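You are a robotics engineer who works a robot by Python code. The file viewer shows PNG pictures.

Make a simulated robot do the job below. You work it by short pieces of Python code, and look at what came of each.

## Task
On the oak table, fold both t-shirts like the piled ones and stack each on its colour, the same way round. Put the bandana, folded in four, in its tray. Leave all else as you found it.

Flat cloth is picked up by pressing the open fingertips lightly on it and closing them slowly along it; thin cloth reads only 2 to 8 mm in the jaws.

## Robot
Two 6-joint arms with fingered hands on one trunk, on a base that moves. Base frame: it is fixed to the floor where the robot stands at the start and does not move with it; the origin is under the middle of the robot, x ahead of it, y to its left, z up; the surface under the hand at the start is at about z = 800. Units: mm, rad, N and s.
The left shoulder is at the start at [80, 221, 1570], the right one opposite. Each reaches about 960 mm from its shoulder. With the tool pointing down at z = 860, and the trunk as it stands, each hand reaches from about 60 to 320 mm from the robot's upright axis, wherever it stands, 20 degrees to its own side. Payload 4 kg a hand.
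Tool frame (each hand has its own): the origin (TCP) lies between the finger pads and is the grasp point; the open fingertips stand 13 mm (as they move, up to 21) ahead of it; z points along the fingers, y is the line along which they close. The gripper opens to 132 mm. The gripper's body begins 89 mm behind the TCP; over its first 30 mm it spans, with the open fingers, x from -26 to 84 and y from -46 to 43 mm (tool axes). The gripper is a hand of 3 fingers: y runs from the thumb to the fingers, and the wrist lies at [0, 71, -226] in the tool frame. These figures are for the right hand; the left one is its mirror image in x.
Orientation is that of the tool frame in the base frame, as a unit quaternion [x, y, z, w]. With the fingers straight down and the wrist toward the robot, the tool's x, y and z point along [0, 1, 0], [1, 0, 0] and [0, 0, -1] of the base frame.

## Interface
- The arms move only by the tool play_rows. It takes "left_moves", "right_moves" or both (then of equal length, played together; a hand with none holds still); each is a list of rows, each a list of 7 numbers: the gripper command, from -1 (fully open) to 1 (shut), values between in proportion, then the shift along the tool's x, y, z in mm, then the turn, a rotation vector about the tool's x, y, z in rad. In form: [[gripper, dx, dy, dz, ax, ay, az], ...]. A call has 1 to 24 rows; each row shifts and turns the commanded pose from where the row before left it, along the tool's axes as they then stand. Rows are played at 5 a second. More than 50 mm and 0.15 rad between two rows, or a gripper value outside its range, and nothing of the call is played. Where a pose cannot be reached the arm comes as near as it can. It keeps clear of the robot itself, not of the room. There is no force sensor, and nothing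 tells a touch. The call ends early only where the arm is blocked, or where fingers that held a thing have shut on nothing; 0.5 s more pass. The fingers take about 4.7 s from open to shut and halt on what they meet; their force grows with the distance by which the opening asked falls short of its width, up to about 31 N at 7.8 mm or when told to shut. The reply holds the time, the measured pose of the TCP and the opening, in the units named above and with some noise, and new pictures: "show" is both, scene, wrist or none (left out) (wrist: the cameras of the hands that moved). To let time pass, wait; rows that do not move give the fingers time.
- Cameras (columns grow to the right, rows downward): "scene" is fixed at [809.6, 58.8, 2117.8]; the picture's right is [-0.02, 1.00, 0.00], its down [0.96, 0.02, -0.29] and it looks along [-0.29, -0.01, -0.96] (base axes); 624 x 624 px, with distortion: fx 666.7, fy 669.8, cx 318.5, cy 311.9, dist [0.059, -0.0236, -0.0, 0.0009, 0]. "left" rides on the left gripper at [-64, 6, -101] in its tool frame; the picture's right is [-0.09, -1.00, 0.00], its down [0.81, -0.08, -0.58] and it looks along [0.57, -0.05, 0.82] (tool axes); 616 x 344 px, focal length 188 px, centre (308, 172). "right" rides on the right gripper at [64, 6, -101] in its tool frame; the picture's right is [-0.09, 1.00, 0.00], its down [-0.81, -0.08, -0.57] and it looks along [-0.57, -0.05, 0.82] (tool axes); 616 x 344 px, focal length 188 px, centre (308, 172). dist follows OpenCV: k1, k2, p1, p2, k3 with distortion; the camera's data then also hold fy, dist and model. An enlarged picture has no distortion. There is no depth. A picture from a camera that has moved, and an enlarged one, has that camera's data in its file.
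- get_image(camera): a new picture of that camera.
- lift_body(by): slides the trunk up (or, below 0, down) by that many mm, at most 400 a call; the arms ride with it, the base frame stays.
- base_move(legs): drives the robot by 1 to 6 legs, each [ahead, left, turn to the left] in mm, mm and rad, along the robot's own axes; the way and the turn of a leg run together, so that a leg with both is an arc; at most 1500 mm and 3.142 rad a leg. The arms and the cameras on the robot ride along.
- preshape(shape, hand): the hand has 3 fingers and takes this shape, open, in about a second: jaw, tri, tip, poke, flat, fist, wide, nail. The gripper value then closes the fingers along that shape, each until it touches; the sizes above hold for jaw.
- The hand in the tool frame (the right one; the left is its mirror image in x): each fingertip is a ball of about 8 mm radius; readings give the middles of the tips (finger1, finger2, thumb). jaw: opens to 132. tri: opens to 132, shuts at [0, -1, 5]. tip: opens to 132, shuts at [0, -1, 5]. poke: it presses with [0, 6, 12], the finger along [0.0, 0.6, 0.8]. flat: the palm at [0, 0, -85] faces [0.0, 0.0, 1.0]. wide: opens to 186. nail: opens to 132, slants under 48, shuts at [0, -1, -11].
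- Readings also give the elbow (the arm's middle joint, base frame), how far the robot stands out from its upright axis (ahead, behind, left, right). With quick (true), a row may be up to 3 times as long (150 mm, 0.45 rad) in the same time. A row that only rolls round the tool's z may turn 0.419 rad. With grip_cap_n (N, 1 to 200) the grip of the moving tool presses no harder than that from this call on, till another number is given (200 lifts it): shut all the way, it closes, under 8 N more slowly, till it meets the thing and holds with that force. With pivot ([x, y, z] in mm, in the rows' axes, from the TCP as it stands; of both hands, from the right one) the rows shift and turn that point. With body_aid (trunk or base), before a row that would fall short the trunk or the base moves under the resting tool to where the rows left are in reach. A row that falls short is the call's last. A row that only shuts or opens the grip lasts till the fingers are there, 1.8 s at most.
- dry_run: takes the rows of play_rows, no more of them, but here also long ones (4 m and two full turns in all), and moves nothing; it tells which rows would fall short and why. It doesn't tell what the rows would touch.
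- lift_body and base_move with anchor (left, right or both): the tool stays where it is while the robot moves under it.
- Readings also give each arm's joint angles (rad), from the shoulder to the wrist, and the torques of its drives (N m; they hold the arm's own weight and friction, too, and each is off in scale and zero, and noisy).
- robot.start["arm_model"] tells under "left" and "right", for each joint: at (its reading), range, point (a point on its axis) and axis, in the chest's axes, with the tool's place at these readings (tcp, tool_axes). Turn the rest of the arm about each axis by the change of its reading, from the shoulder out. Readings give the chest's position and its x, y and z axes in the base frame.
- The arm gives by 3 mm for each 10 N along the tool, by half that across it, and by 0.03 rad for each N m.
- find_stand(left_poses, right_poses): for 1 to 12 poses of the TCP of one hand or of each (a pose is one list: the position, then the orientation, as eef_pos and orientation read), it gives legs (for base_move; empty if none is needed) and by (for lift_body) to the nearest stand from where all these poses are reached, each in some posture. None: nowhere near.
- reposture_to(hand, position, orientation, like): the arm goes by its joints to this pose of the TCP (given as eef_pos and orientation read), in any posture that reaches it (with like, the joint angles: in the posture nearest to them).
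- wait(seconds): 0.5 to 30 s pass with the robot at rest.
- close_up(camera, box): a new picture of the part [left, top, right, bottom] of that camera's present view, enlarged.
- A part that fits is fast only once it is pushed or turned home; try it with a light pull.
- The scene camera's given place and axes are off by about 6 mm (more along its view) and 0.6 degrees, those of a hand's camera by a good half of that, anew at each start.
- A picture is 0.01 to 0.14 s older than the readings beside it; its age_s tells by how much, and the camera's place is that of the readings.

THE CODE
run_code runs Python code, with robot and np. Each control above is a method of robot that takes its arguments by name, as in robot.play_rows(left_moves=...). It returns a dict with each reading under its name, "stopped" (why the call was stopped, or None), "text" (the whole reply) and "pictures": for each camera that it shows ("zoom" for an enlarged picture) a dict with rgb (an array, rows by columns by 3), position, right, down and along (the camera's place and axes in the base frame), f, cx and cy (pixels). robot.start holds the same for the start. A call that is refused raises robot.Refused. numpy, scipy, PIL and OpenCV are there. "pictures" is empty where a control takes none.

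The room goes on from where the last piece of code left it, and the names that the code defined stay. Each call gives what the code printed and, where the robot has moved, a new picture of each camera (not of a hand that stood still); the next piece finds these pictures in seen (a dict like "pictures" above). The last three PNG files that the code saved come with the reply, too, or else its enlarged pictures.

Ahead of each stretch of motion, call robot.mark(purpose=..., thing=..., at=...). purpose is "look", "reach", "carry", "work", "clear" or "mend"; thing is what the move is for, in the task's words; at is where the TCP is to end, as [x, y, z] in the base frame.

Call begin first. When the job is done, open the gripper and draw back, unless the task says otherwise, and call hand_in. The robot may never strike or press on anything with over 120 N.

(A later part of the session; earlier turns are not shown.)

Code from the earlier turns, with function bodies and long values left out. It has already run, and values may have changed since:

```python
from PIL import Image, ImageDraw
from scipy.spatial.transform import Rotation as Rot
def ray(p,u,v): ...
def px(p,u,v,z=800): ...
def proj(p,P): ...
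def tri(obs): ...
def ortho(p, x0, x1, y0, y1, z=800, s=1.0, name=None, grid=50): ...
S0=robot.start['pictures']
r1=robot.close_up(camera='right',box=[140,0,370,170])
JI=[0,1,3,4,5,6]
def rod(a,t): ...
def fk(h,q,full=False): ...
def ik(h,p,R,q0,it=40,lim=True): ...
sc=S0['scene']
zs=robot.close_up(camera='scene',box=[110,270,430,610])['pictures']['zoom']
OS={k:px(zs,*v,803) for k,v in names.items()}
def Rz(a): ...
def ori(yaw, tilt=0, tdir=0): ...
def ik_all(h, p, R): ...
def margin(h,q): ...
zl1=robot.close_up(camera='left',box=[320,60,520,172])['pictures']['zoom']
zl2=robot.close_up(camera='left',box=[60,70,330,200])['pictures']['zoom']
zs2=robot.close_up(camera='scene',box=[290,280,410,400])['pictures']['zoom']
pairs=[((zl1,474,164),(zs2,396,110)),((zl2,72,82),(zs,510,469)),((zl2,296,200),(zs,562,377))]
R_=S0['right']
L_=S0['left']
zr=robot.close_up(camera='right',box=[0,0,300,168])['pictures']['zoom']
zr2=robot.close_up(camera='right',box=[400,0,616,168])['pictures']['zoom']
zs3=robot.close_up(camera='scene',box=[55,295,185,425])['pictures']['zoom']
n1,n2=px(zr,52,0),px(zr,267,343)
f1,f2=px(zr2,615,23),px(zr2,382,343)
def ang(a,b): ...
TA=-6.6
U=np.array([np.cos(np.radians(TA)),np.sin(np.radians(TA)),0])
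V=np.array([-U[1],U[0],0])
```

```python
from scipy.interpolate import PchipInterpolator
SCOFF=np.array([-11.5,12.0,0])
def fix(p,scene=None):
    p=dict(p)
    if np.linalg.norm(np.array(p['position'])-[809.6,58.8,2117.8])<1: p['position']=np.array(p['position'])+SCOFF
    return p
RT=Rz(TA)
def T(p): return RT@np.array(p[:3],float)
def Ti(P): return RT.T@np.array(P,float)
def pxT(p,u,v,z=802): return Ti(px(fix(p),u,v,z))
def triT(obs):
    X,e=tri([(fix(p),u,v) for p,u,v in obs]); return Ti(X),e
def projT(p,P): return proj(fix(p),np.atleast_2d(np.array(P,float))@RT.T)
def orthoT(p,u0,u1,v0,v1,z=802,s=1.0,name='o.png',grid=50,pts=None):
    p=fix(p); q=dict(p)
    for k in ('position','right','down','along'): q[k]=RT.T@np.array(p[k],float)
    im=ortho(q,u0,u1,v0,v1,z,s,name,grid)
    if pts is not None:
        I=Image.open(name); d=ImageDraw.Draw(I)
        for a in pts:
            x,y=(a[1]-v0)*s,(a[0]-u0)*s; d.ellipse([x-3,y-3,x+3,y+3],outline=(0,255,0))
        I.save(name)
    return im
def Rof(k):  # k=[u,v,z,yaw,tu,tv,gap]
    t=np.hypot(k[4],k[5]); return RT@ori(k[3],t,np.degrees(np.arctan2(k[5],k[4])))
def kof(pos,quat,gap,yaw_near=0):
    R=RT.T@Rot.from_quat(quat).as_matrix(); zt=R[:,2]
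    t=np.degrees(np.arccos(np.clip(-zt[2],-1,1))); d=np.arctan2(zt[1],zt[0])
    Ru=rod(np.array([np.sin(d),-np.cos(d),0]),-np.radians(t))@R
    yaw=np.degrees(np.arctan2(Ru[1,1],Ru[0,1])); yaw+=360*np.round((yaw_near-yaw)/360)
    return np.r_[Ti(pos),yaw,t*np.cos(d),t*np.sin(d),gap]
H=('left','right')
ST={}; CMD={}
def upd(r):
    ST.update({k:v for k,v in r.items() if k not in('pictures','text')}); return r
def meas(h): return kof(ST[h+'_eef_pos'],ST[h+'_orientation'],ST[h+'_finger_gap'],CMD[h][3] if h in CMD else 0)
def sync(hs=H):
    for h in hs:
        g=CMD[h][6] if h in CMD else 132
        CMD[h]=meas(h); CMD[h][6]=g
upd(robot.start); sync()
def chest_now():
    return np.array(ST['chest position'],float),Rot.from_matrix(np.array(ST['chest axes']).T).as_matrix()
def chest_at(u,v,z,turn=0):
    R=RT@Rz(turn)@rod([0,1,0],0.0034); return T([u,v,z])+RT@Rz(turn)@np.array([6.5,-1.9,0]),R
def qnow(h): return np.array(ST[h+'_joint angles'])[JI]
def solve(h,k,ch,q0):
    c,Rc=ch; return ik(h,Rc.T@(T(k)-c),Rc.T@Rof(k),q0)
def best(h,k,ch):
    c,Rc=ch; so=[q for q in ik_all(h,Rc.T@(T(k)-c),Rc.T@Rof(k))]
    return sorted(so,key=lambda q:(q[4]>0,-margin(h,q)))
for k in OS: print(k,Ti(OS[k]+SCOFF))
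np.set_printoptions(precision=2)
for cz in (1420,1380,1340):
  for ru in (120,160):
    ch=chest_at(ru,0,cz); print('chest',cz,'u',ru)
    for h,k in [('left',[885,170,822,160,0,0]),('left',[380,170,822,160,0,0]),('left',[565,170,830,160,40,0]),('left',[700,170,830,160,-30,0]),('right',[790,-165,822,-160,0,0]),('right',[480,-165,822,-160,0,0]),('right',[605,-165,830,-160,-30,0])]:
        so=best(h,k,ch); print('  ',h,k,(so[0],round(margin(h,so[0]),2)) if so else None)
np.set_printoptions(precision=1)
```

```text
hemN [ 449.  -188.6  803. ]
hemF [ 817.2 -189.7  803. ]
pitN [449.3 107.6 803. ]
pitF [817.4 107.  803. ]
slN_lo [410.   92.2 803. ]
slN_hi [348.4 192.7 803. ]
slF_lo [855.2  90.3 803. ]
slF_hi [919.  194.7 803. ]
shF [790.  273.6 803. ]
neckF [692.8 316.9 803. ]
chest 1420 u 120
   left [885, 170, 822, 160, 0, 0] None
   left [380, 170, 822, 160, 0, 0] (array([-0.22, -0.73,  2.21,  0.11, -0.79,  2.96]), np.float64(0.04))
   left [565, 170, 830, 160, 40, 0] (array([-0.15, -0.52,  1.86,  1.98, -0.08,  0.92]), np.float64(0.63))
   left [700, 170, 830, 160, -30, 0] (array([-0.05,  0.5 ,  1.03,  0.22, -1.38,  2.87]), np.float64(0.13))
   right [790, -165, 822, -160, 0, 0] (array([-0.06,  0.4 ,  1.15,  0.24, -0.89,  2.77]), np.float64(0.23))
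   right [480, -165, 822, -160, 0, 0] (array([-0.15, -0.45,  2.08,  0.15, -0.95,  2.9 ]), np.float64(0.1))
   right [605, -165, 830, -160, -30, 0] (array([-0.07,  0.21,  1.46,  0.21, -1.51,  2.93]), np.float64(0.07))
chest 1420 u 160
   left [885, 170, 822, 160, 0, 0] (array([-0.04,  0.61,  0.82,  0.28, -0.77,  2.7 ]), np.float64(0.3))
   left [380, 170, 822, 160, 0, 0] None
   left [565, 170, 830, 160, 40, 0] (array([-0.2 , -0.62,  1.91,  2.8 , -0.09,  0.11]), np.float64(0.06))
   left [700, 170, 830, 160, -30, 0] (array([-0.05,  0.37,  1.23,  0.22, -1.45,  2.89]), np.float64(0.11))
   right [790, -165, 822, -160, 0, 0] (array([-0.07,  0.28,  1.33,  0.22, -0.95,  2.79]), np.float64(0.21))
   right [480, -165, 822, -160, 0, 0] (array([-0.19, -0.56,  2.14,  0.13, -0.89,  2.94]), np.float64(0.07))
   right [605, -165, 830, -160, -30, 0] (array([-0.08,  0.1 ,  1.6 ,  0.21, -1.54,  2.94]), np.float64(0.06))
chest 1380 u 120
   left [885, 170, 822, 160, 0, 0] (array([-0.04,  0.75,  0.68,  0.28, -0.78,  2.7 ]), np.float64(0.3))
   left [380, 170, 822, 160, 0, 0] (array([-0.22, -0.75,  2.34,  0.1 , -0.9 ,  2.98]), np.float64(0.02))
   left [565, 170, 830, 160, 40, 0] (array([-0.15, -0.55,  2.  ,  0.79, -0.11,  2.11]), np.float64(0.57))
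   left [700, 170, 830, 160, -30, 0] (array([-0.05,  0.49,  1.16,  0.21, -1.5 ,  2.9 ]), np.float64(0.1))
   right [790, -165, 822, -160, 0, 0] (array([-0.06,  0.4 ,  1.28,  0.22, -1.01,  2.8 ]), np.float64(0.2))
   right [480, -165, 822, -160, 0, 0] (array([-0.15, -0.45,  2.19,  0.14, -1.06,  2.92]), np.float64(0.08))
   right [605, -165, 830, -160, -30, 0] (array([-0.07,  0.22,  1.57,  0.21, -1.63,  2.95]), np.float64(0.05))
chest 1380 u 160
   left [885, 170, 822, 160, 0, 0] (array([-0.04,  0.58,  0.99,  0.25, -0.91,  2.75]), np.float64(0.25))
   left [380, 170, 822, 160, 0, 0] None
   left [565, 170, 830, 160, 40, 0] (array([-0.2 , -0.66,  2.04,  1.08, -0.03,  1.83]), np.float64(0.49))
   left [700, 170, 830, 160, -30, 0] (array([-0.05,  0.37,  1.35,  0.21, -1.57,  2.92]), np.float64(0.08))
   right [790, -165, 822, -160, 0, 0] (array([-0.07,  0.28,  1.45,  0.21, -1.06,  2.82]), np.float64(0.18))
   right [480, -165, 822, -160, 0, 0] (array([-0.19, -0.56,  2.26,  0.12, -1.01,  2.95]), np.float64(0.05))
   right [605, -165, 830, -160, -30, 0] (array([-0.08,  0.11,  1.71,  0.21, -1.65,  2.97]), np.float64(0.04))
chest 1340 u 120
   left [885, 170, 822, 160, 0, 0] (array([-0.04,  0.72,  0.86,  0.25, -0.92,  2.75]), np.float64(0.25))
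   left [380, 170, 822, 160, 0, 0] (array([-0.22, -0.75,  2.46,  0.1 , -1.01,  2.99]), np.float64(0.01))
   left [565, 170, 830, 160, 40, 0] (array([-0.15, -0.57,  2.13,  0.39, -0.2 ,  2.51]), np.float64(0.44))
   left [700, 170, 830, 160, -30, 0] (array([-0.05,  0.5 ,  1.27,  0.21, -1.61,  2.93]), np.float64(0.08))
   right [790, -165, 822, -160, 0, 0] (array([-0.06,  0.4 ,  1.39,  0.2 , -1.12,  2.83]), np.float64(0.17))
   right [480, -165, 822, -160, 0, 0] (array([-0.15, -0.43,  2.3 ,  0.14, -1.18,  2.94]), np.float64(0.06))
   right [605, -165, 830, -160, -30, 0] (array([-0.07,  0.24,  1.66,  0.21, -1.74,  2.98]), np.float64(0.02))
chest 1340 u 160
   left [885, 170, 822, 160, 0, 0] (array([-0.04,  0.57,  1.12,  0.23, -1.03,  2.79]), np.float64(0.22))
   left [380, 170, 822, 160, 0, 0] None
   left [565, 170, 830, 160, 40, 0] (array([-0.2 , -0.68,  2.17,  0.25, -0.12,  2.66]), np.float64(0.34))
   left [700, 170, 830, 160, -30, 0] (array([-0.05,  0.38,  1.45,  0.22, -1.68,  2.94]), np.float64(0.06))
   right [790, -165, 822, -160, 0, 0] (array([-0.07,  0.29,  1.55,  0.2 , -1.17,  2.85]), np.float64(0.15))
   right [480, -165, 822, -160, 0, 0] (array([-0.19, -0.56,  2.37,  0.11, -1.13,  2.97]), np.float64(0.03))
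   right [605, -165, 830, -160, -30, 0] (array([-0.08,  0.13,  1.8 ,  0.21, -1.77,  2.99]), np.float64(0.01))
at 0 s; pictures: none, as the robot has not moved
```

```python
def g2c(g): return float(np.clip(1-g/66.0,-1,1))
def path(h,keys):
    # keys: list of (row, [u,v,z,yaw,tu,tv,gap]); starts at the commanded pose
    t=[0]+[a for a,b in keys]; K=np.array([CMD[h]]+[b for a,b in keys],float)
    return PchipInterpolator(t,K)(np.arange(1,t[-1]+1))
def torows(h,P,k0=None):
    k=CMD[h] if k0 is None else k0; rows=[]
    for n in P:
        R=Rof(k); d=R.T@(T(n)-T(k)); a=Rot.from_matrix(R.T@Rof(n)).as_rotvec()
        rows.append([g2c(n[6])]+[float(x) for x in d]+[float(x) for x in a]); k=n
    return rows
def body(h,q,ch):
    c,Rc=ch; p,R,pts,_=fk(h,q,True); W=lambda x:Ti(c+Rc@x); s=1 if h=='right' else -1
    tl=lambda x,y,z:W(p+R@np.array([s*x,y,z]))
    return [(W(pts[1]),W(pts[2]),55),(W(pts[2]),W(pts[4]),48),(W(pts[4]),W(pts[4]),62),(W(pts[4]),tl(0,0,-125),46),(tl(0,0,-110),tl(70,6,-105),20),(tl(0,20,-90),tl(0,10,-5),24),(tl(0,-25,-90),tl(0,-12,-5),16)]
def segd(a,b,c,d):
    s=np.linspace(0,1,14)[:,None]; A=a+(b-a)*s; B=c+(d-c)*s
    return np.linalg.norm(A[:,None]-B[None],axis=2).min()
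def check(P,ch=None,q0=None,verbose=True):
    ch=ch or chest_now(); q={h:(qnow(h) if q0 is None else q0[h]) for h in H}; n=max(len(p) for p in P.values())
    worst={h:[0,9,0] for h in P}; dmin=(1e9,0); ez=1e9; vmax=-1e9
    for i in range(n):
        for h in P:
            qq,e=solve(h,P[h][i],ch,q[h]); w=worst[h]; w[0]=max(w[0],e); w[1]=min(w[1],margin(h,qq)); w[2]=max(w[2],np.abs(qq-q[h]).max()); q[h]=qq
        B={h:body(h,q[h],ch) for h in H}
        d=min((segd(a[0],a[1],b[0],b[1])-a[2]-b[2],ia,ib) for ia,a in enumerate(B['left']) for ib,b in enumerate(B['right']))
        if d[0]<dmin[0]: dmin=(round(d[0]),i,d[1],d[2])
        ez=min(ez,min(min(s[0][2],s[1][2])-s[2] for h in H for s in B[h][:5])); vmax=max(vmax,max(max(s[0][1],s[1][1])+s[2] for s in B['left']))
    if verbose: print('check',{h:'err %.1f marg %.2f dq %.2f'%tuple(w) for h,w in worst.items()},'armgap',dmin,'lowest %.0f vmax %.0f'%(ez,vmax),{h:[round(float(x),2) for x in q[h]] for h in P})
    return all(w[0]<1.5 for w in worst.values()),q,dmin[0]
def lims(rows):
    a=np.array(rows); return np.linalg.norm(a[:,1:4],axis=1).max(),np.linalg.norm(a[:,4:],axis=1).max()
def show(hs=H):
    for h in hs: print(h,'meas',meas(h),'cmd',CMD[h])
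LAST={}
def playP(P,pics='none',force=False,**kw):
    ok,q,d=check(P)
    n=len(next(iter(P.values())))
    for h in P:
        l=lims(torows(h,P[h])); m=3 if kw.get('quick') else 1
        if l[0]>50*m or l[1]>0.15*m: raise Exception('row limit %s %s'%(h,l))
    if not ok and not force: raise Exception('not reachable')
    for i in range(0,n,24):
        a={h+'_moves':torows(h,P[h][i:i+24]) for h in P}
        if pics!='none' and i+24>=n: a['show']=pics
        r=upd(robot.play_rows(**a,**kw)); LAST['r']=r
        for h in P: CMD[h]=np.array(P[h][i:i+24][-1])
        if r['stopped']:
            print('STOPPED',r['stopped'],r['text']); show(P); raise Exception('stopped')
    show(P); return r
def go(L=None,R=None,**kw):
    P={}
    if L is not None: P['left']=path('left',L)
    if R is not None: P['right']=path('right',R)
    return playP(P,**kw)
def mark(purpose,thing,k): robot.mark(purpose=purpose,thing=thing,at=[float(x) for x in T(k)])
mark('reach','orange t-shirt',[850,170,930])
r=upd(robot.base_move(legs=[[141,0,-0.12]])); sync(); show(); print(r['text'])
A1={h:robot.get_image(camera=h)['pictures'][h] for h in H}
P={'left':path('left',[(24,[850,175,935,150,0,0,60])]),'right':path('right',[(24,[780,-160,935,-150,0,0,60])])}
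check(P); print(robot.dry_run(left_moves=torows('left',P['left']),right_moves=torows('right',P['right']))['text'])
```

```text
left meas [719.9 174.4 922.5  -0.4  -0.2   0.2 131.9] cmd [719.9 174.4 922.5  -0.4  -0.2   0.2 132. ]
right meas [ 721.6 -352.2  953.2   -0.4   -0.2    0.1  131.9] cmd [ 721.6 -352.2  953.2   -0.4   -0.2    0.1  132. ]
time_s: 2.1
left_eef_pos: [735.2, 90.5, 922.5]
left_orientation: [0.749, 0.663, 0.0, -0.002]
left_finger_gap: 131.9
left_shape: jaw
left_fingertips: [[-11.8, 73.9, 5.3], [11.7, 74.0, 5.2], [0.4, -74.7, 3.7]]
left_joint angles: [-0.089, 0.621, 0.0, 0.653, 0.061, -1.967, 0.093]
left_joint torques: [-0.07, 17.2, -0.65, 5.23, 0.04, -0.57, 0.1]
left_elbow: [492.0, 149.0, 1287.0]
right_eef_pos: [676.3, -432.8, 953.2]
right_orientation: [0.749, 0.663, -0.001, -0.002]
right_finger_gap: 131.9
right_shape: jaw
right_fingertips: [[12.0, 74.1, 4.7], [-12.0, 73.6, 5.3], [0.4, -75.9, 4.3]]
right_joint angles: [0.234, 0.658, 0.0, 0.686, -0.166, -2.021, -0.253]
right_joint torques: [-2.66, 19.78, -2.16, 7.83, -0.02, -1.2, 0.02]
right_elbow: [437.0, -327.0, 1296.0]
trunk travel left (down, up): [-823.0, 17.0]
robot x, y, heading: [141.9, -6.5, -0.123]
stands out: [720.0, 290.0, 300.0, 400.0]
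chest position: [149.3, -10.4, 1570.0]
chest axes: [[0.9926, -0.1212, -0.005], [0.1213, 0.9926, 0.0007], [0.0049, -0.0013, 1.0]]
check {'left': 'err 0.0 marg 0.10 dq 0.14', 'right': 'err 0.0 marg 0.01 dq 0.16'} armgap (250, 23, 3, 3) lowest 1002 vmax 307 {'left': [-0.03, 0.59, 0.73, 0.46, -0.75, 2.4], 'right': [-0.04, 0.34, 1.15, 0.4, -0.89, 2.5]}
every row is in reach
left fingertips at the last pose, as now bent (base frame): [[809.0, 131.0, 931.0], [795.0, 112.0, 931.0], [922.0, 33.0, 933.0]]
right fingertips at the last pose, as now bent (base frame): [[691.0, -288.0, 931.0], [681.0, -266.0, 931.0], [822.0, -217.0, 933.0]]
at 2 s; pictures: scene, right, left
```

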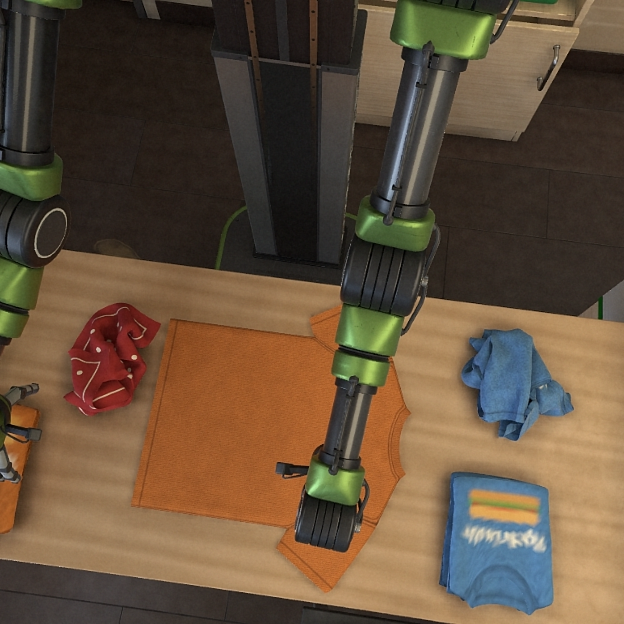

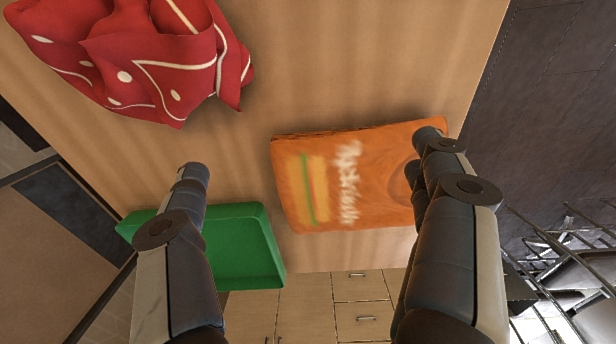

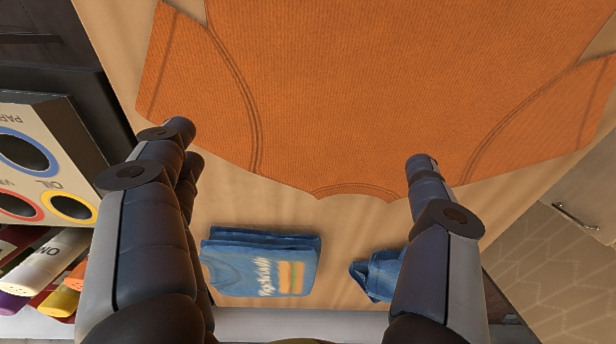

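```python
def cu(cam,box): return robot.close_up(camera=cam,box=box)['pictures']['zoom']
b1=cu('right',[250,105,480,245]); b2=cu('left',[185,215,345,305]); b3=cu('scene',[420,440,580,624])
print(b1['rgb'].shape,b2['rgb'].shape,b3['rgb'].shape)
```

```text
(344, 616, 3) (344, 616, 3) (624, 624, 3)
at 2 s; pictures: 026_zoom.png, 027_zoom.png, 028_zoom.png
```

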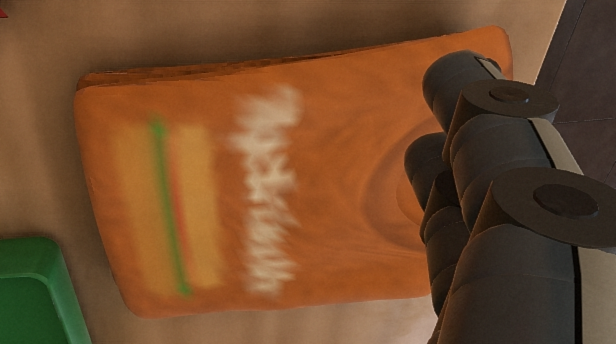

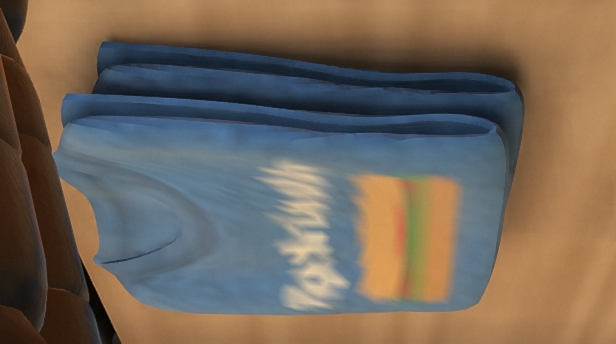

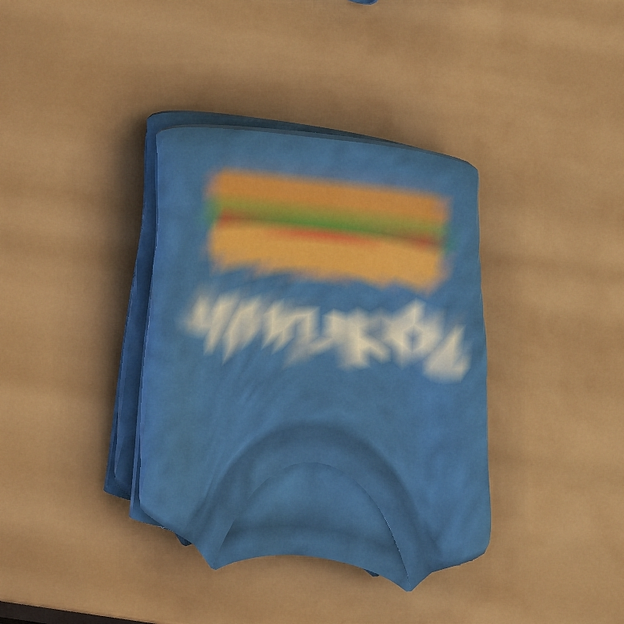

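```python
b4=cu('right',[100,185,310,305]); b5=cu('left',[400,40,616,200]); b6=cu('left',[120,0,420,210])
```

```text
at 2 s; pictures: 029_zoom.png, 030_zoom.png, 031_zoom.png
```

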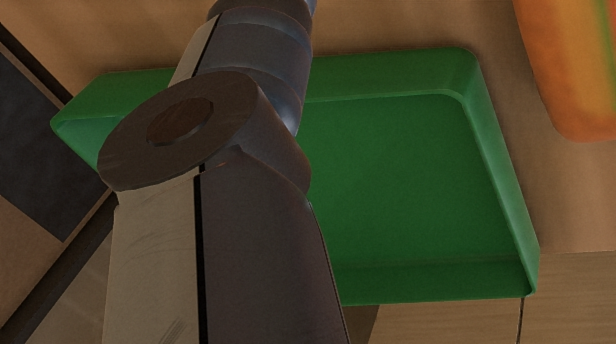

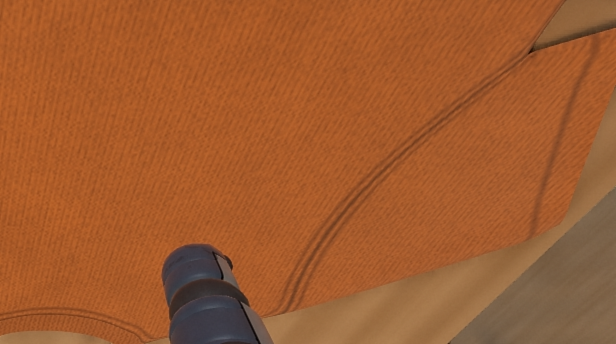

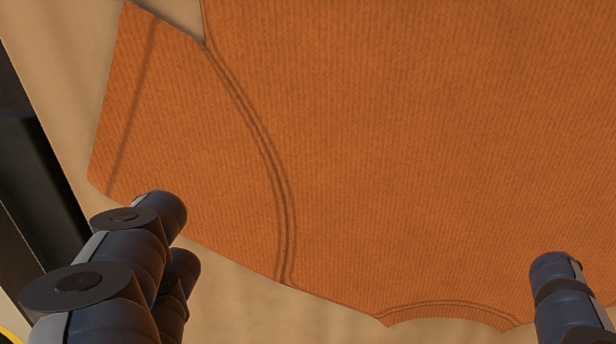

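```python
print('shirt feats')
for o in ([(zl1,474,164),(b5,532,238)],[(zl1,122,264),(b5,292,311)],[(zl2,498,234),(b6,503,333)],[(zl2,296,200),(b6,387,327)],[(zl2,72,82),(b6,284,283)]): print(triT(o))
print('sleeve F', pxT(b6,126,0,803),pxT(b6,87,177,803),pxT(b6,205,44,803))
z5=r1['pictures']['zoom'] if False else None
print('blue pile')
for o in ([(b2,53,152),(b3,217,569)],[(b2,94,259),(b3,411,591)],[(b2,460,180),(b3,211,172)],[(b2,452,302),(b3,448,199)],[(b2,102,263),(b3,400,562)]): print(triT(o))
R1=A1['right']
print('orange pile')
for o in ([(R_,373,183),(b1,156,118)],[(R_,362,222),(b1,185,294)]): print(triT(o))
```

```text
shirt feats
(array([358.3, 200.4, 804.3]), [3.9, 2.8])
(array([476.1, 267.1, 806.9]), [3.3, 2.0])
(array([575.7, 314.6, 805.8]), [1.2, 0.7])
(array([690.5, 315.4, 806.4]), [1.0, 0.6])
(array([785.2, 270.1, 807.9]), [1.1, 0.6])
sleeve F [856.5  93.8 803. ] [917.8 192.4 803. ] [818.8 109.1 803. ]
blue pile
(array([901.9, 453.6, 825.7]), [5.6, 5.2])
(array([899.4, 551.3, 831.2]), [2.6, 2.9])
(array([704.6, 431.6, 843.7]), [4.9, 4.5])
(array([700.4, 557.6, 844.3]), [6.2, 6.8])
(array([888.2, 542.2, 837.6]), [2.1, 2.1])
orange pile
(array([ 712.1, -398.2,  842.3]), [5.1, 14.5])
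(array([ 714.8, -490.3,  859.1]), [14.5, 40.7])
at 2 s; pictures: none, as the robot has not moved
```

```python
orthoT(b3,640,940,370,630,838,2,'p_blue.png',20)
orthoT(R1,600,960,-640,-320,840,2,'p_orange.png',20)
b7=cu('scene',[0,370,170,540]); orthoT(b7,600,960,-640,-320,835,2,'p_orange2.png',20)
```

```text
at 2 s; pictures: p_blue.png, p_orange.png, p_orange2.png
```

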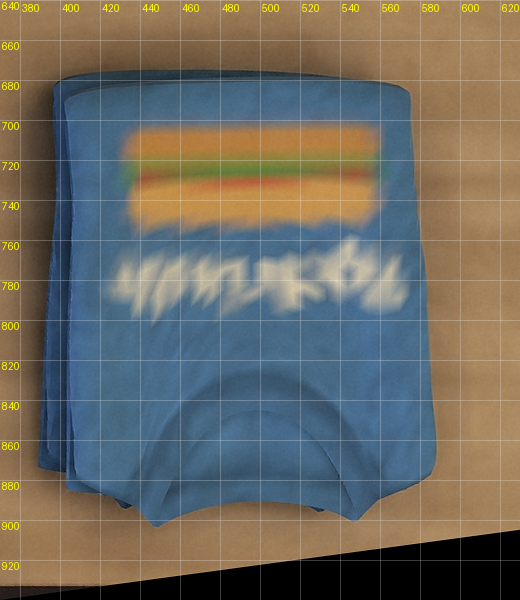

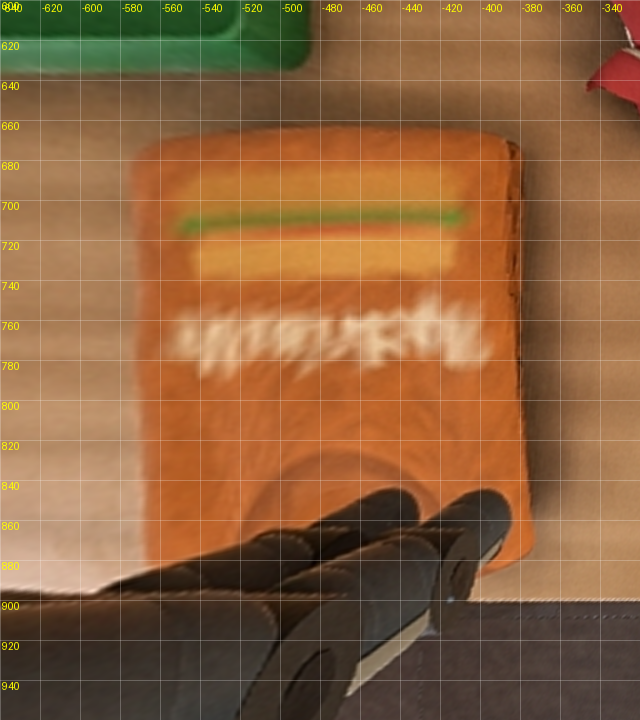

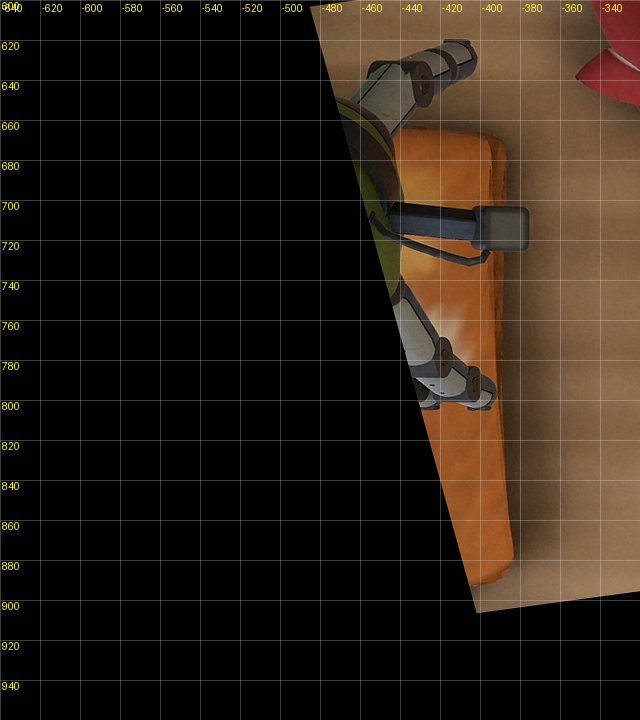

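```python
mark('reach','orange t-shirt',[868,180,930])
go(L=[(24,[845,178,925,150,0,0,48])],R=[(24,[775,-160,930,-158,0,0,48])])
print(ST['chest position'],ST['left_fingertips'],ST['right_fingertips'])
r=upd(robot.lift_body(by=-180,anchor='both')); print(r['stopped']); show(); print(ST['chest position'],ST['left_joint angles'],ST['right_joint angles'])
```

```text
check {'left': 'err 0.0 marg 0.10 dq 0.14', 'right': 'err 0.0 marg 0.01 dq 0.18'} armgap (253, 23, 3, 3) lowest 1002 vmax 309 {'left': [-0.02, 0.59, 0.71, 0.48, -0.72, 2.37], 'right': [-0.06, 0.31, 1.17, 0.28, -0.83, 2.69]}
left meas [841.3 178.5 926.9 150.1   0.2  -0.1  48.3] cmd [845. 178. 925. 150.   0.   0.  48.]
right meas [ 771.7 -159.3  931.1 -157.9    0.     0.    48.3] cmd [ 775. -160.  930. -158.    0.    0.   48.]
[146.4, -8.9, 1570.1] [[-12.1, 32.1, 5.0], [11.7, 32.0, 5.3], [-0.2, -33.1, 4.0]] [[12.2, 31.4, 4.3], [-12.0, 31.7, 4.6], [0.4, -33.2, 4.1]]
None
left meas [841.6 179.1 928.  150.1   0.2  -0.1  48.3] cmd [845. 178. 925. 150.   0.   0.  48.]
right meas [ 771.7 -159.5  932.1 -157.9    0.     0.    48.3] cmd [ 775. -160.  930. -158.    0.    0.   48.]
[146.0, -8.8, 1392.3] [-0.017, 0.51, 0.0, 1.382, 0.33, -1.264, 2.646] [-0.063, 0.328, 0.0, 1.679, 0.215, -1.337, 2.836]
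at 11 s; pictures: scene, right, left
```

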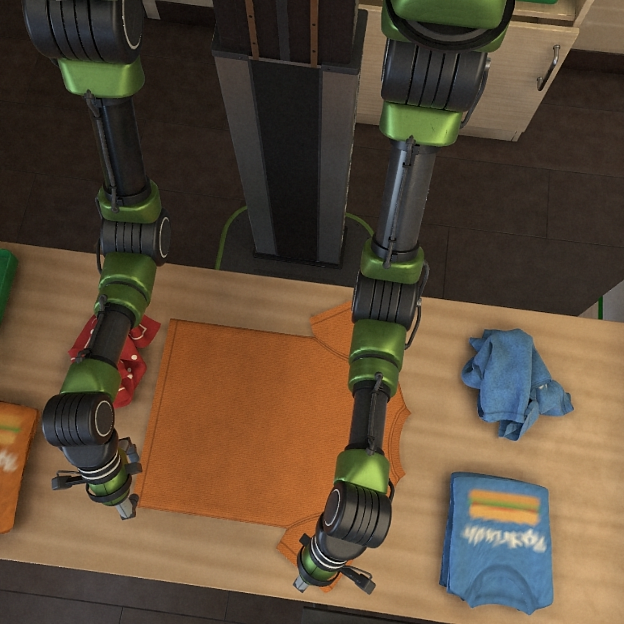

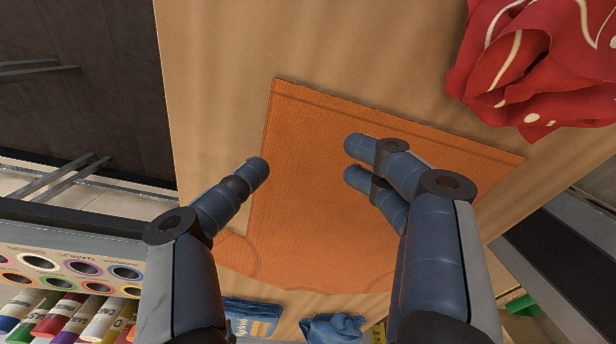

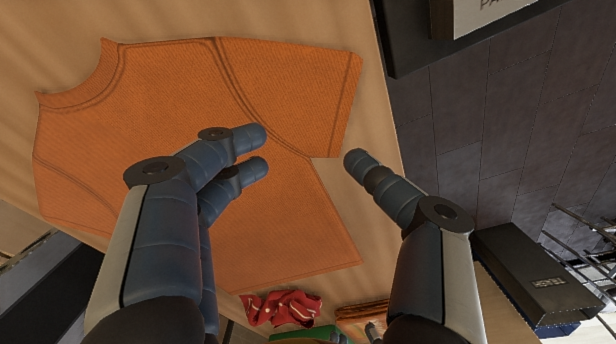

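```python
sync()
c1=cu('left',[170,20,400,170]); c2=cu('right',[240,55,550,200]); c3=cu('left',[20,20,240,230])
```

```text
at 11 s; pictures: 036_zoom.png, 037_zoom.png, 038_zoom.png
```

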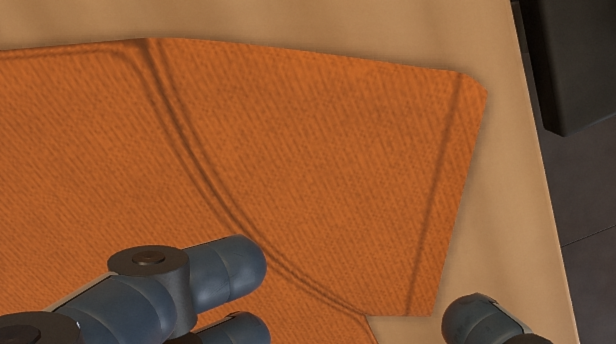

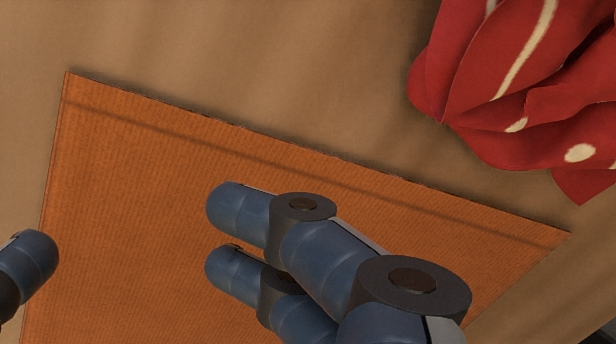

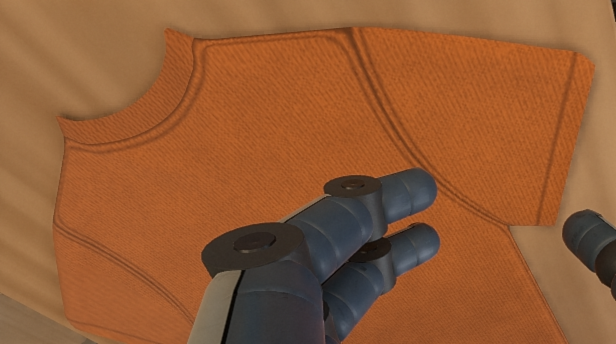

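```python
L2=robot.get_image(camera='left')['pictures']['left']; R2=robot.get_image(camera='right')['pictures']['right']
for nm,o in dict(shF=[(c1,150,38),(b6,284,283),(zl2,72,82)],neckF=[(c3,167,28),(b6,387,327),(zl2,296,200)],neckN=[(c3,57,116),(b6,503,333),(zl2,498,234)],pit=[(c1,366,315),(b6,205,44)],slhem=[(c1,461,73),(b6,108,195)],slhem2=[(c1,407,316),(b6,155,17)],
   hemF=[(c2,66,71),(L2,362,263)],hemF2=[(c2,66,71),(zs,55,433)],hemN=[(c2,572,232),(zs,127,89)]).items(): print(nm,triT(o))
for z in (803,806): print(z,pxT(c2,66,71,z),pxT(c2,572,232,z),pxT(c1,487,92,z),pxT(c1,431,316,z))
print('far edge',pxT(c1,511,0,801),pxT(c1,579,343,801),pxT(R2,153,0,801),pxT(R2,177,190,801))
```

```text
shF (array([788.4, 274.7, 803.1]), [9.6, 2.6, 8.5])
neckF (array([690.7, 318.9, 804.9]), [10.3, 2.2, 4.1])
neckN (array([574.5, 318.7, 803.7]), [9.9, 2.5, 3.6])
pit (array([817.4, 111.3, 801.3]), [4.8, 7.1])
slhem (array([907.8, 207.9, 800.4]), [7.5, 5.9])
slhem2 (array([840.3, 101.8, 804.3]), [4.8, 8.0])
hemF (array([ 813.5, -178.8,  806.4]), [6.6, 1.6])
hemF2 (array([ 815.6, -183.3,  826. ]), [2.3, 1.2])
hemN (array([ 451. , -184.4,  805.1]), [7.6, 3.4])
803 [ 817.2 -178.8  803. ] [ 450.8 -181.   803. ] [913.8 198.9 803. ] [851.9  97.7 803. ]
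806 [ 816.9 -179.3  806. ] [ 455.3 -181.5  806. ] [913.2 199.5 806. ] [852.1  99.5 806. ]
far edge [931.8 226.6 801. ] [931.9  37.4 801. ] [ 935.1 -209.1  801. ] [935.7  30.3 801. ]
at 11 s; pictures: none, as the robot has not moved
```

```python
from scipy.optimize import least_squares
def tag(p,c): p['cam']=c; return p
for p in (zl1,zl2,b2,b5,b6,c1,c3,L2,L_,A1['left']): tag(p,'left')
for p in (zr,zr2,b1,b4,c2,R2,R_,R1): tag(p,'right')
for p in (sc,zs,zs2,zs3,b3,b7): tag(p,'scene')
def corr(p,x):
    q=dict(p); A=np.array([p['right'],p['down'],p['along']],float).T; A=Rot.from_matrix(A).as_matrix()
    q['position']=np.array(p['position'],float)+A@x[:3]; B=A@Rot.from_rotvec(np.radians(x[3:])).as_matrix()
    q['right'],q['down'],q['along']=B.T; q['fixed']=True; return q
TRK=dict(shF=[(c1,150,38),(b6,284,283),(zl2,72,82),(zs,510,469)],neckF=[(c3,167,28),(b6,387,327),(zl2,296,200),(zs,562,377)],neckN=[(c3,57,116),(b6,503,333),(zl2,498,234)],
 pit=[(c1,366,315),(b6,205,44),(zs,343,474)],slhem=[(c1,461,73),(b6,108,195)],slhem2=[(c1,407,316),(b6,155,17)],sllo=[(c1,431,316),(zs,321,511)],
 hemF=[(c2,66,71),(L2,362,263),(zs,55,433)],hemN=[(c2,572,232),(zs,127,89),(zs3,553,112)],slNh=[(zl1,474,164),(b5,532,238),(zs2,396,110)],shN=[(zl1,122,264),(b5,292,311),(c3,55,226)],
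 pitN=[(b5,531,52),(zs2,124,293)],band=[(zr,326,24),(zs3,508,136),(c2,581,205)])
FREE={'bd1':[(b2,53,152),(b3,217,569)],'bd2':[(b2,94,259),(b3,411,591)]}
def tipobs(p,h,tip,u,v):
    P=np.array(ST[h+'_eef_pos'])+Rot.from_quat(ST[h+'_orientation']).apply(tip); return (p,u,v,P)
KN=[tipobs(c1,'left',ST['left_fingertips'][2],470,321),tipobs(c1,'left',ST['left_fingertips'][0],238,266),tipobs(c2,'right',ST['right_fingertips'][2],34,254),tipobs(c2,'right',ST['right_fingertips'][0],231,207),tipobs(c2,'right',ST['right_fingertips'][1],226,267)]
for p,u,v,P in KN: print(proj(p,P)[0],u,v)
def bundle():
    names=list(TRK)+list(FREE); AL={**TRK,**FREE}; X0=np.array([tri(AL[n])[0] for n in names]); cams=['left','right','scene']
    def res(x):
        C={c:x[6*i:6*i+6] for i,c in enumerate(cams)}; z0=x[18]; X=x[19:].reshape(-1,3); r=[]
        r+=list(C['left']/[3,3,3,.35,.35,.35])+list(C['right']/[3,3,3,.35,.35,.35])+list(C['scene']/[6,6,10,.6,.6,.6])
        for n,P in zip(names,X):
            if n in TRK: r.append((P[2]-z0+(2 if n=='band' else 0))/1.0)
            for p,u,v in AL[n]:
                q=corr(p,C[p['cam']]); d=np.linalg.norm(P-q['position']); sg=np.hypot(1.5,1.0*p['f']/d)
                r+=list((proj(q,P)[0]-[u,v])/sg)
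        for p,u,v,P in KN: r+=list((proj(corr(p,C[p['cam']]),P)[0]-[u,v])/5)
        return np.array(r)
    s=least_squares(res,np.r_[np.zeros(18),804,X0.ravel()],loss='soft_l1')
    cov=np.linalg.inv(s.jac.T@s.jac); print('cost',s.cost,len(s.fun),'z0 %.1f +- %.1f'%(s.x[18],cov[18,18]**.5))
    return {c:s.x[6*i:6*i+6] for i,c in enumerate(cams)},{n:Ti(P) for n,P in zip(names,s.x[19:].reshape(-1,3))}
CAL,PTS=bundle()
for c in CAL: print(c,np.round(CAL[c],2).tolist())
for n in PTS: print(n,PTS[n])
def camof(p):
    if 'cam' in p: return p['cam']
    if np.linalg.norm(np.array(p['position'])-[809.6,58.8,2117.8])<1: return 'scene'
    raise Exception('untagged')
def fix(p): return p if p.get('fixed') else corr(p,CAL[camof(p)])
def cu(cam,box): return tag(robot.close_up(camera=cam,box=box)['pictures']['zoom'],cam)
def gi(cam): return tag(robot.get_image(camera=cam)['pictures'][cam],cam)
print('edges',pxT(c1,511,0,801),pxT(R2,153,0,801),pxT(zr,52,0,801),pxT(zl1,392,343,801),pxT(sc,0,241,801),pxT(sc,600,316,801),pxT(sc,0,559,801),pxT(sc,300,594,801))
```

```text
[475.8 331.6] 470 321
[247.9 273.4] 238 266
[ 34.9 244.7] 34 254
[231.5 195.9] 231 207
[228.3 259.4] 226 267
cost 13.094069026245869 123 z0 804.2 +- 1.8
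left [1.75, 2.3, 2.6, 0.01, -0.09, 0.15]
right [0.23, -2.71, -0.08, -0.06, 0.17, 0.12]
scene [1.65, -0.85, 9.71, 0.42, 0.53, -0.51]
shF [787.4 274.7 803.5]
neckF [689.5 319.4 804.3]
neckN [573.8 319.  804.2]
pit [815.9 112.  804.1]
slhem [905.1 206.9 804.1]
slhem2 [839.4 102.2 804.6]
sllo [852.1  95.3 804.3]
hemF [ 816.2 -181.7  804.4]
hemN [ 451.8 -183.5  804. ]
slNh [357.6 204.4 804.5]
shN [472.9 271.6 804.6]
pitN [448.  110.7 803.9]
band [ 464.  -201.1  802.3]
bd1 [898.6 455.9 825.4]
bd2 [896.2 553.1 831.2]
edges [931.8 222.7 801. ] [ 933.5 -211.5  801. ] [ 334. -195.  801.] [332.6 287.2 801. ] [ 337.  -567.1  801. ] [321.  680.1 801. ] [ 936.8 -393.6  801. ] [923.  152.1 801. ]
at 11 s; pictures: none, as the robot has not moved
```

```python
mark('reach','orange t-shirt',[860,185,815])
go(L=[(4,[858,184,842,150,0,0,48]),(6,[860,185,821,150,0,0,48])],R=[(4,[778,-152,842,-158,0,0,48]),(6,[778.5,-151.5,821,-158,0,0,48])])
def st():
    for h in H: print(' ',h,'dz %.1f'%(meas(h)[2]-CMD[h][2]),'z %.1f'%meas(h)[2],'gap',ST[h+'_finger_gap'],ST[h+'_fingertips'],ST[h+'_joint torques'])
st()
def dn(d,hs=H,n=1):
    P={h:path(h,[(n,CMD[h]-np.array([0,0,d,0,0,0,0]))]) for h in hs}
    a={h+'_moves':torows(h,P[h]) for h in P}; r=upd(robot.play_rows(**a))
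    for h in P: CMD[h]=P[h][-1]
    if r['stopped']: print(r['stopped'])
    st()
dn(3); dn(2.5)
```

```text
check {'left': 'err 0.0 marg 0.39 dq 0.12', 'right': 'err 0.0 marg 0.18 dq 0.09'} armgap (253, 0, 3, 3) lowest 900 vmax 284 {'left': [-0.01, 0.58, 0.95, 0.4, -0.94, 2.49], 'right': [-0.08, 0.31, 1.37, 0.24, -1.02, 2.77]}
left meas [859.3 184.7 820.5 150.1  -0.1  -0.2  48.3] cmd [860. 185. 821. 150.   0.   0.  48.]
right meas [ 778.5 -151.4  820.  -157.9   -0.     0.2   48.3] cmd [ 778.5 -151.5  821.  -158.     0.     0.    48. ]
  left dz -0.5 z 820.5 gap 48.3 [[-12.1, 32.1, 5.0], [11.7, 32.0, 5.3], [-0.2, -33.1, 4.0]] [-0.4, 18.69, -0.44, 6.76, 0.27, 0.49, 0.01]
  right dz -1.0 z 820.0 gap 48.3 [[12.2, 31.4, 4.3], [-12.0, 31.7, 4.6], [0.4, -33.2, 4.1]] [-2.89, 14.66, -2.29, 9.66, 0.29, 0.13, 0.04]
  left dz -0.7 z 817.3 gap 48.3 [[-12.1, 32.1, 5.0], [11.7, 32.0, 5.3], [-0.2, -33.1, 4.0]] [-0.26, 18.45, -0.52, 6.87, 0.26, 0.45, -0.01]
  right dz -0.7 z 817.3 gap 48.3 [[12.2, 31.4, 4.3], [-12.0, 31.7, 4.6], [0.4, -33.2, 4.1]] [-2.51, 16.15, -1.75, 9.43, 0.28, 0.16, -0.07]
  left dz 1.0 z 816.5 gap 48.3 [[-12.1, 32.1, 5.0], [11.7, 32.0, 5.3], [-0.2, -33.1, 4.0]] [-0.21, 17.84, -0.65, 6.2, 0.12, 0.5, 0.01]
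  right dz 0.9 z 816.4 gap 48.3 [[12.2, 31.4, 4.3], [-12.0, 31.7, 4.6], [0.4, -33.2, 4.1]] [-2.6, 15.03, -2.19, 8.86, 0.28, -0.09, 0.09]
at 15 s; pictures: scene, right, left
```

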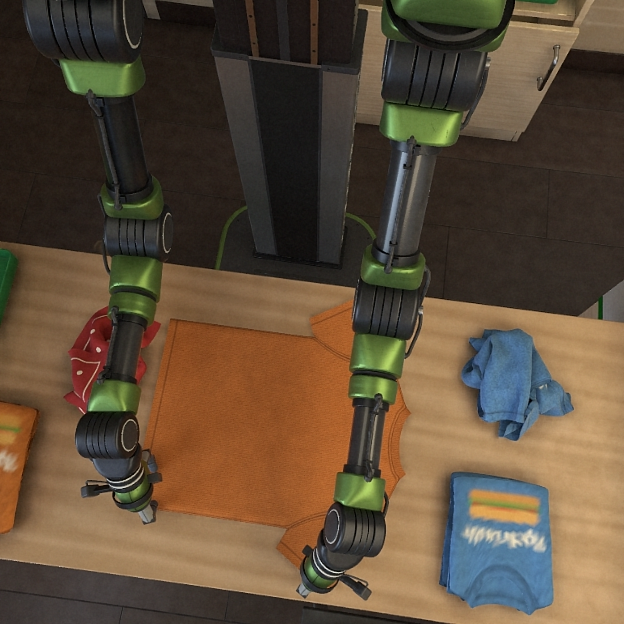

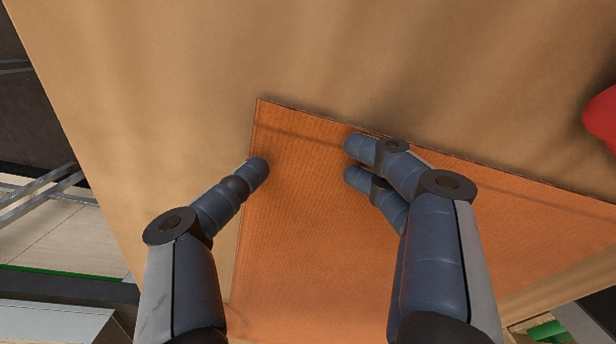

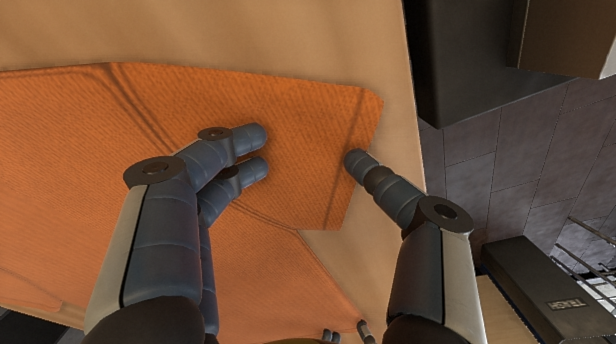

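```python
dn(2.0)
d1=cu('left',[220,90,400,220]); d2=cu('right',[220,90,420,220])
```

```text
left dz 2.8 z 816.3 gap 46.6 [[-12.1, 32.1, 5.0], [11.7, 32.0, 5.3], [0.5, -32.9, 4.5]] [0.18, 14.65, -0.37, 5.36, 0.06, 0.41, -0.04]
  right dz 2.4 z 815.9 gap 48.3 [[12.2, 31.4, 4.3], [-12.0, 31.7, 4.6], [0.4, -33.2, 4.1]] [-2.94, 13.38, -2.4, 7.4, 0.32, -0.13, 0.07]
at 15 s; pictures: scene, 046_zoom.png, 047_zoom.png
```

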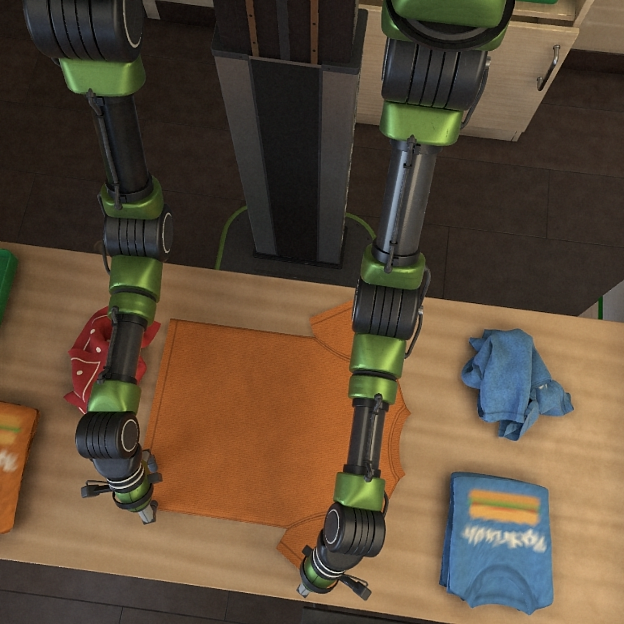

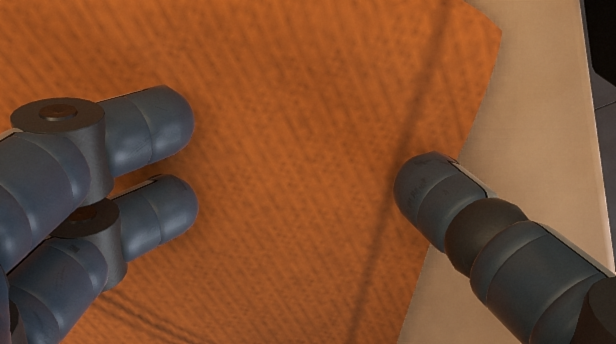

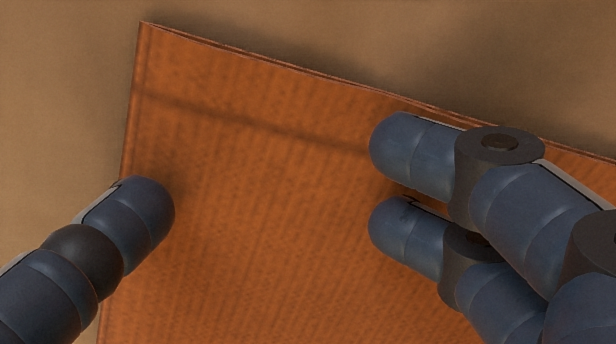

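```python
def ydir(k): return np.array([np.cos(np.radians(k[3])),np.sin(np.radians(k[3])),0])
def closeP(h,still=+1,n=None,gend=0,dz=0.0,lean=1.0):
    # still=+1: fingers stay, -1: thumb stays, 0: symmetric
    k0=CMD[h].copy(); n=n or int(np.ceil(k0[6]/4.8)); P=[]
    for i in range(1,n+1):
        k=k0.copy(); g=k0[6]+(gend-k0[6])*i/n; k[6]=g
        k[:3]+=still*ydir(k0)*(k0[6]-max(g,5))/2; k[2]+=dz*i/n
        k[4:6]+=lean*ydir(k0)[:2]*min(1,i/2); P.append(k)
    P+= [P[-1].copy()]*2
    return np.array(P)
mark('reach','orange t-shirt',[841,196,815])
playP({h:closeP(h,+1,dz=0.7) for h in H}); st()
d1=cu('left',[200,70,420,220]); d2=cu('right',[200,70,420,220])
```

```text
check {'left': 'err 0.1 marg 0.51 dq 0.04', 'right': 'err 0.1 marg 0.23 dq 0.03'} armgap (255, 0, 3, 3) lowest 893 vmax 291 {'left': [0.01, 0.53, 1.01, 0.39, -0.97, 2.49], 'right': [-0.06, 0.27, 1.41, 0.24, -1.04, 2.76]}
left meas [840.7 195.4 813.9 150.1  -1.1   0.5   9.9] cmd [841.4 195.8 814.2 150.   -0.9   0.5   0. ]
right meas [ 758.9 -159.   814.3 -158.1   -0.5   -0.5    9.9] cmd [ 758.6 -159.6  814.2 -158.    -0.9   -0.4    0. ]
  left dz -0.3 z 813.9 gap 9.9 [[-12.1, 7.8, 3.0], [11.2, 7.0, 2.3], [-0.2, -5.4, -0.5]] [0.49, 16.43, -0.35, 6.06, -0.08, 0.27, -0.03]
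  right dz 0.1 z 814.3 gap 9.9 [[11.9, 6.4, 3.0], [-12.1, 6.5, 3.3], [-0.5, -7.2, -0.7]] [-2.39, 12.76, -2.37, 7.91, -0.05, -0.47, -0.06]
at 19 s; pictures: scene, right, left, 050_zoom.png, 051_zoom.png
```

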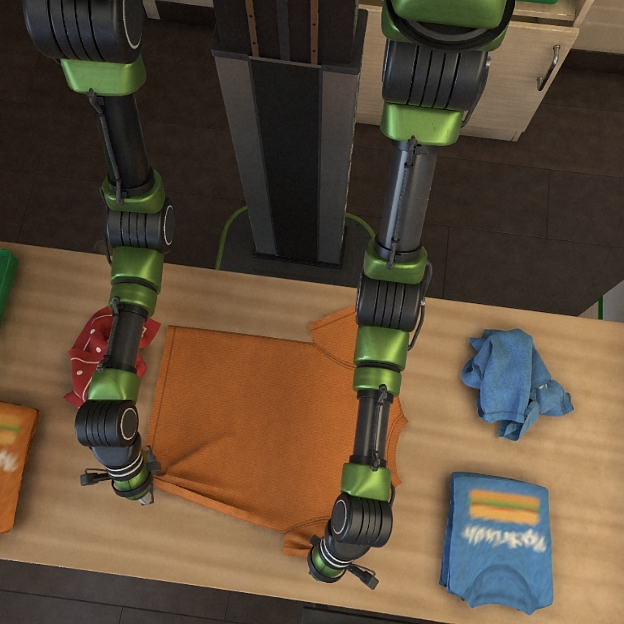

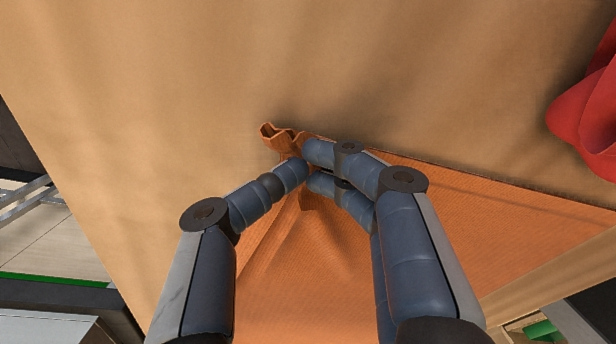

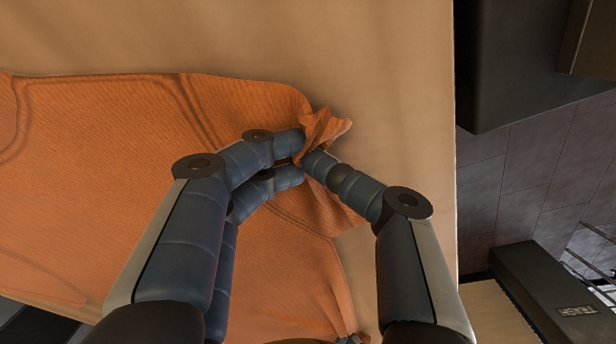

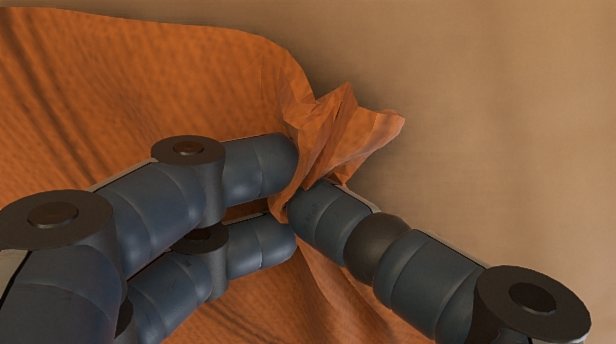

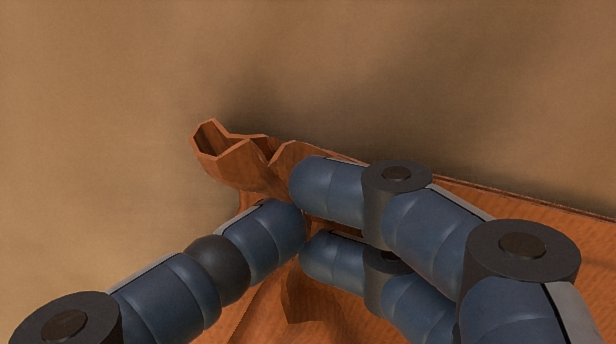

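```python
def top(u0=320,u1=950,v0=-260,v1=380,z=804,s=1.5,name='top.png',pts=None,grid=50):
    c=projT(sc,[[u,v,z] for u in (u0,u1) for v in (v0,v1)])
    b=[int(max(0,c[:,0].min()-3)),int(max(0,c[:,1].min()-3)),int(min(624,c[:,0].max()+3)),int(min(624,c[:,1].max()+3))]
    p=cu('scene',b); orthoT(p,u0,u1,v0,v1,z,s,name,grid,pts); return p
t=top(pts=[PTS[n] for n in PTS])
orthoT(gi('left'),400,950,-100,400,804,1.5,'l.png',pts=[PTS[n] for n in PTS])
orthoT(gi('right'),400,950,-300,200,804,1.5,'r.png',pts=[PTS[n] for n in PTS])
```

```text
at 19 s; pictures: top.png, l.png, r.png
```

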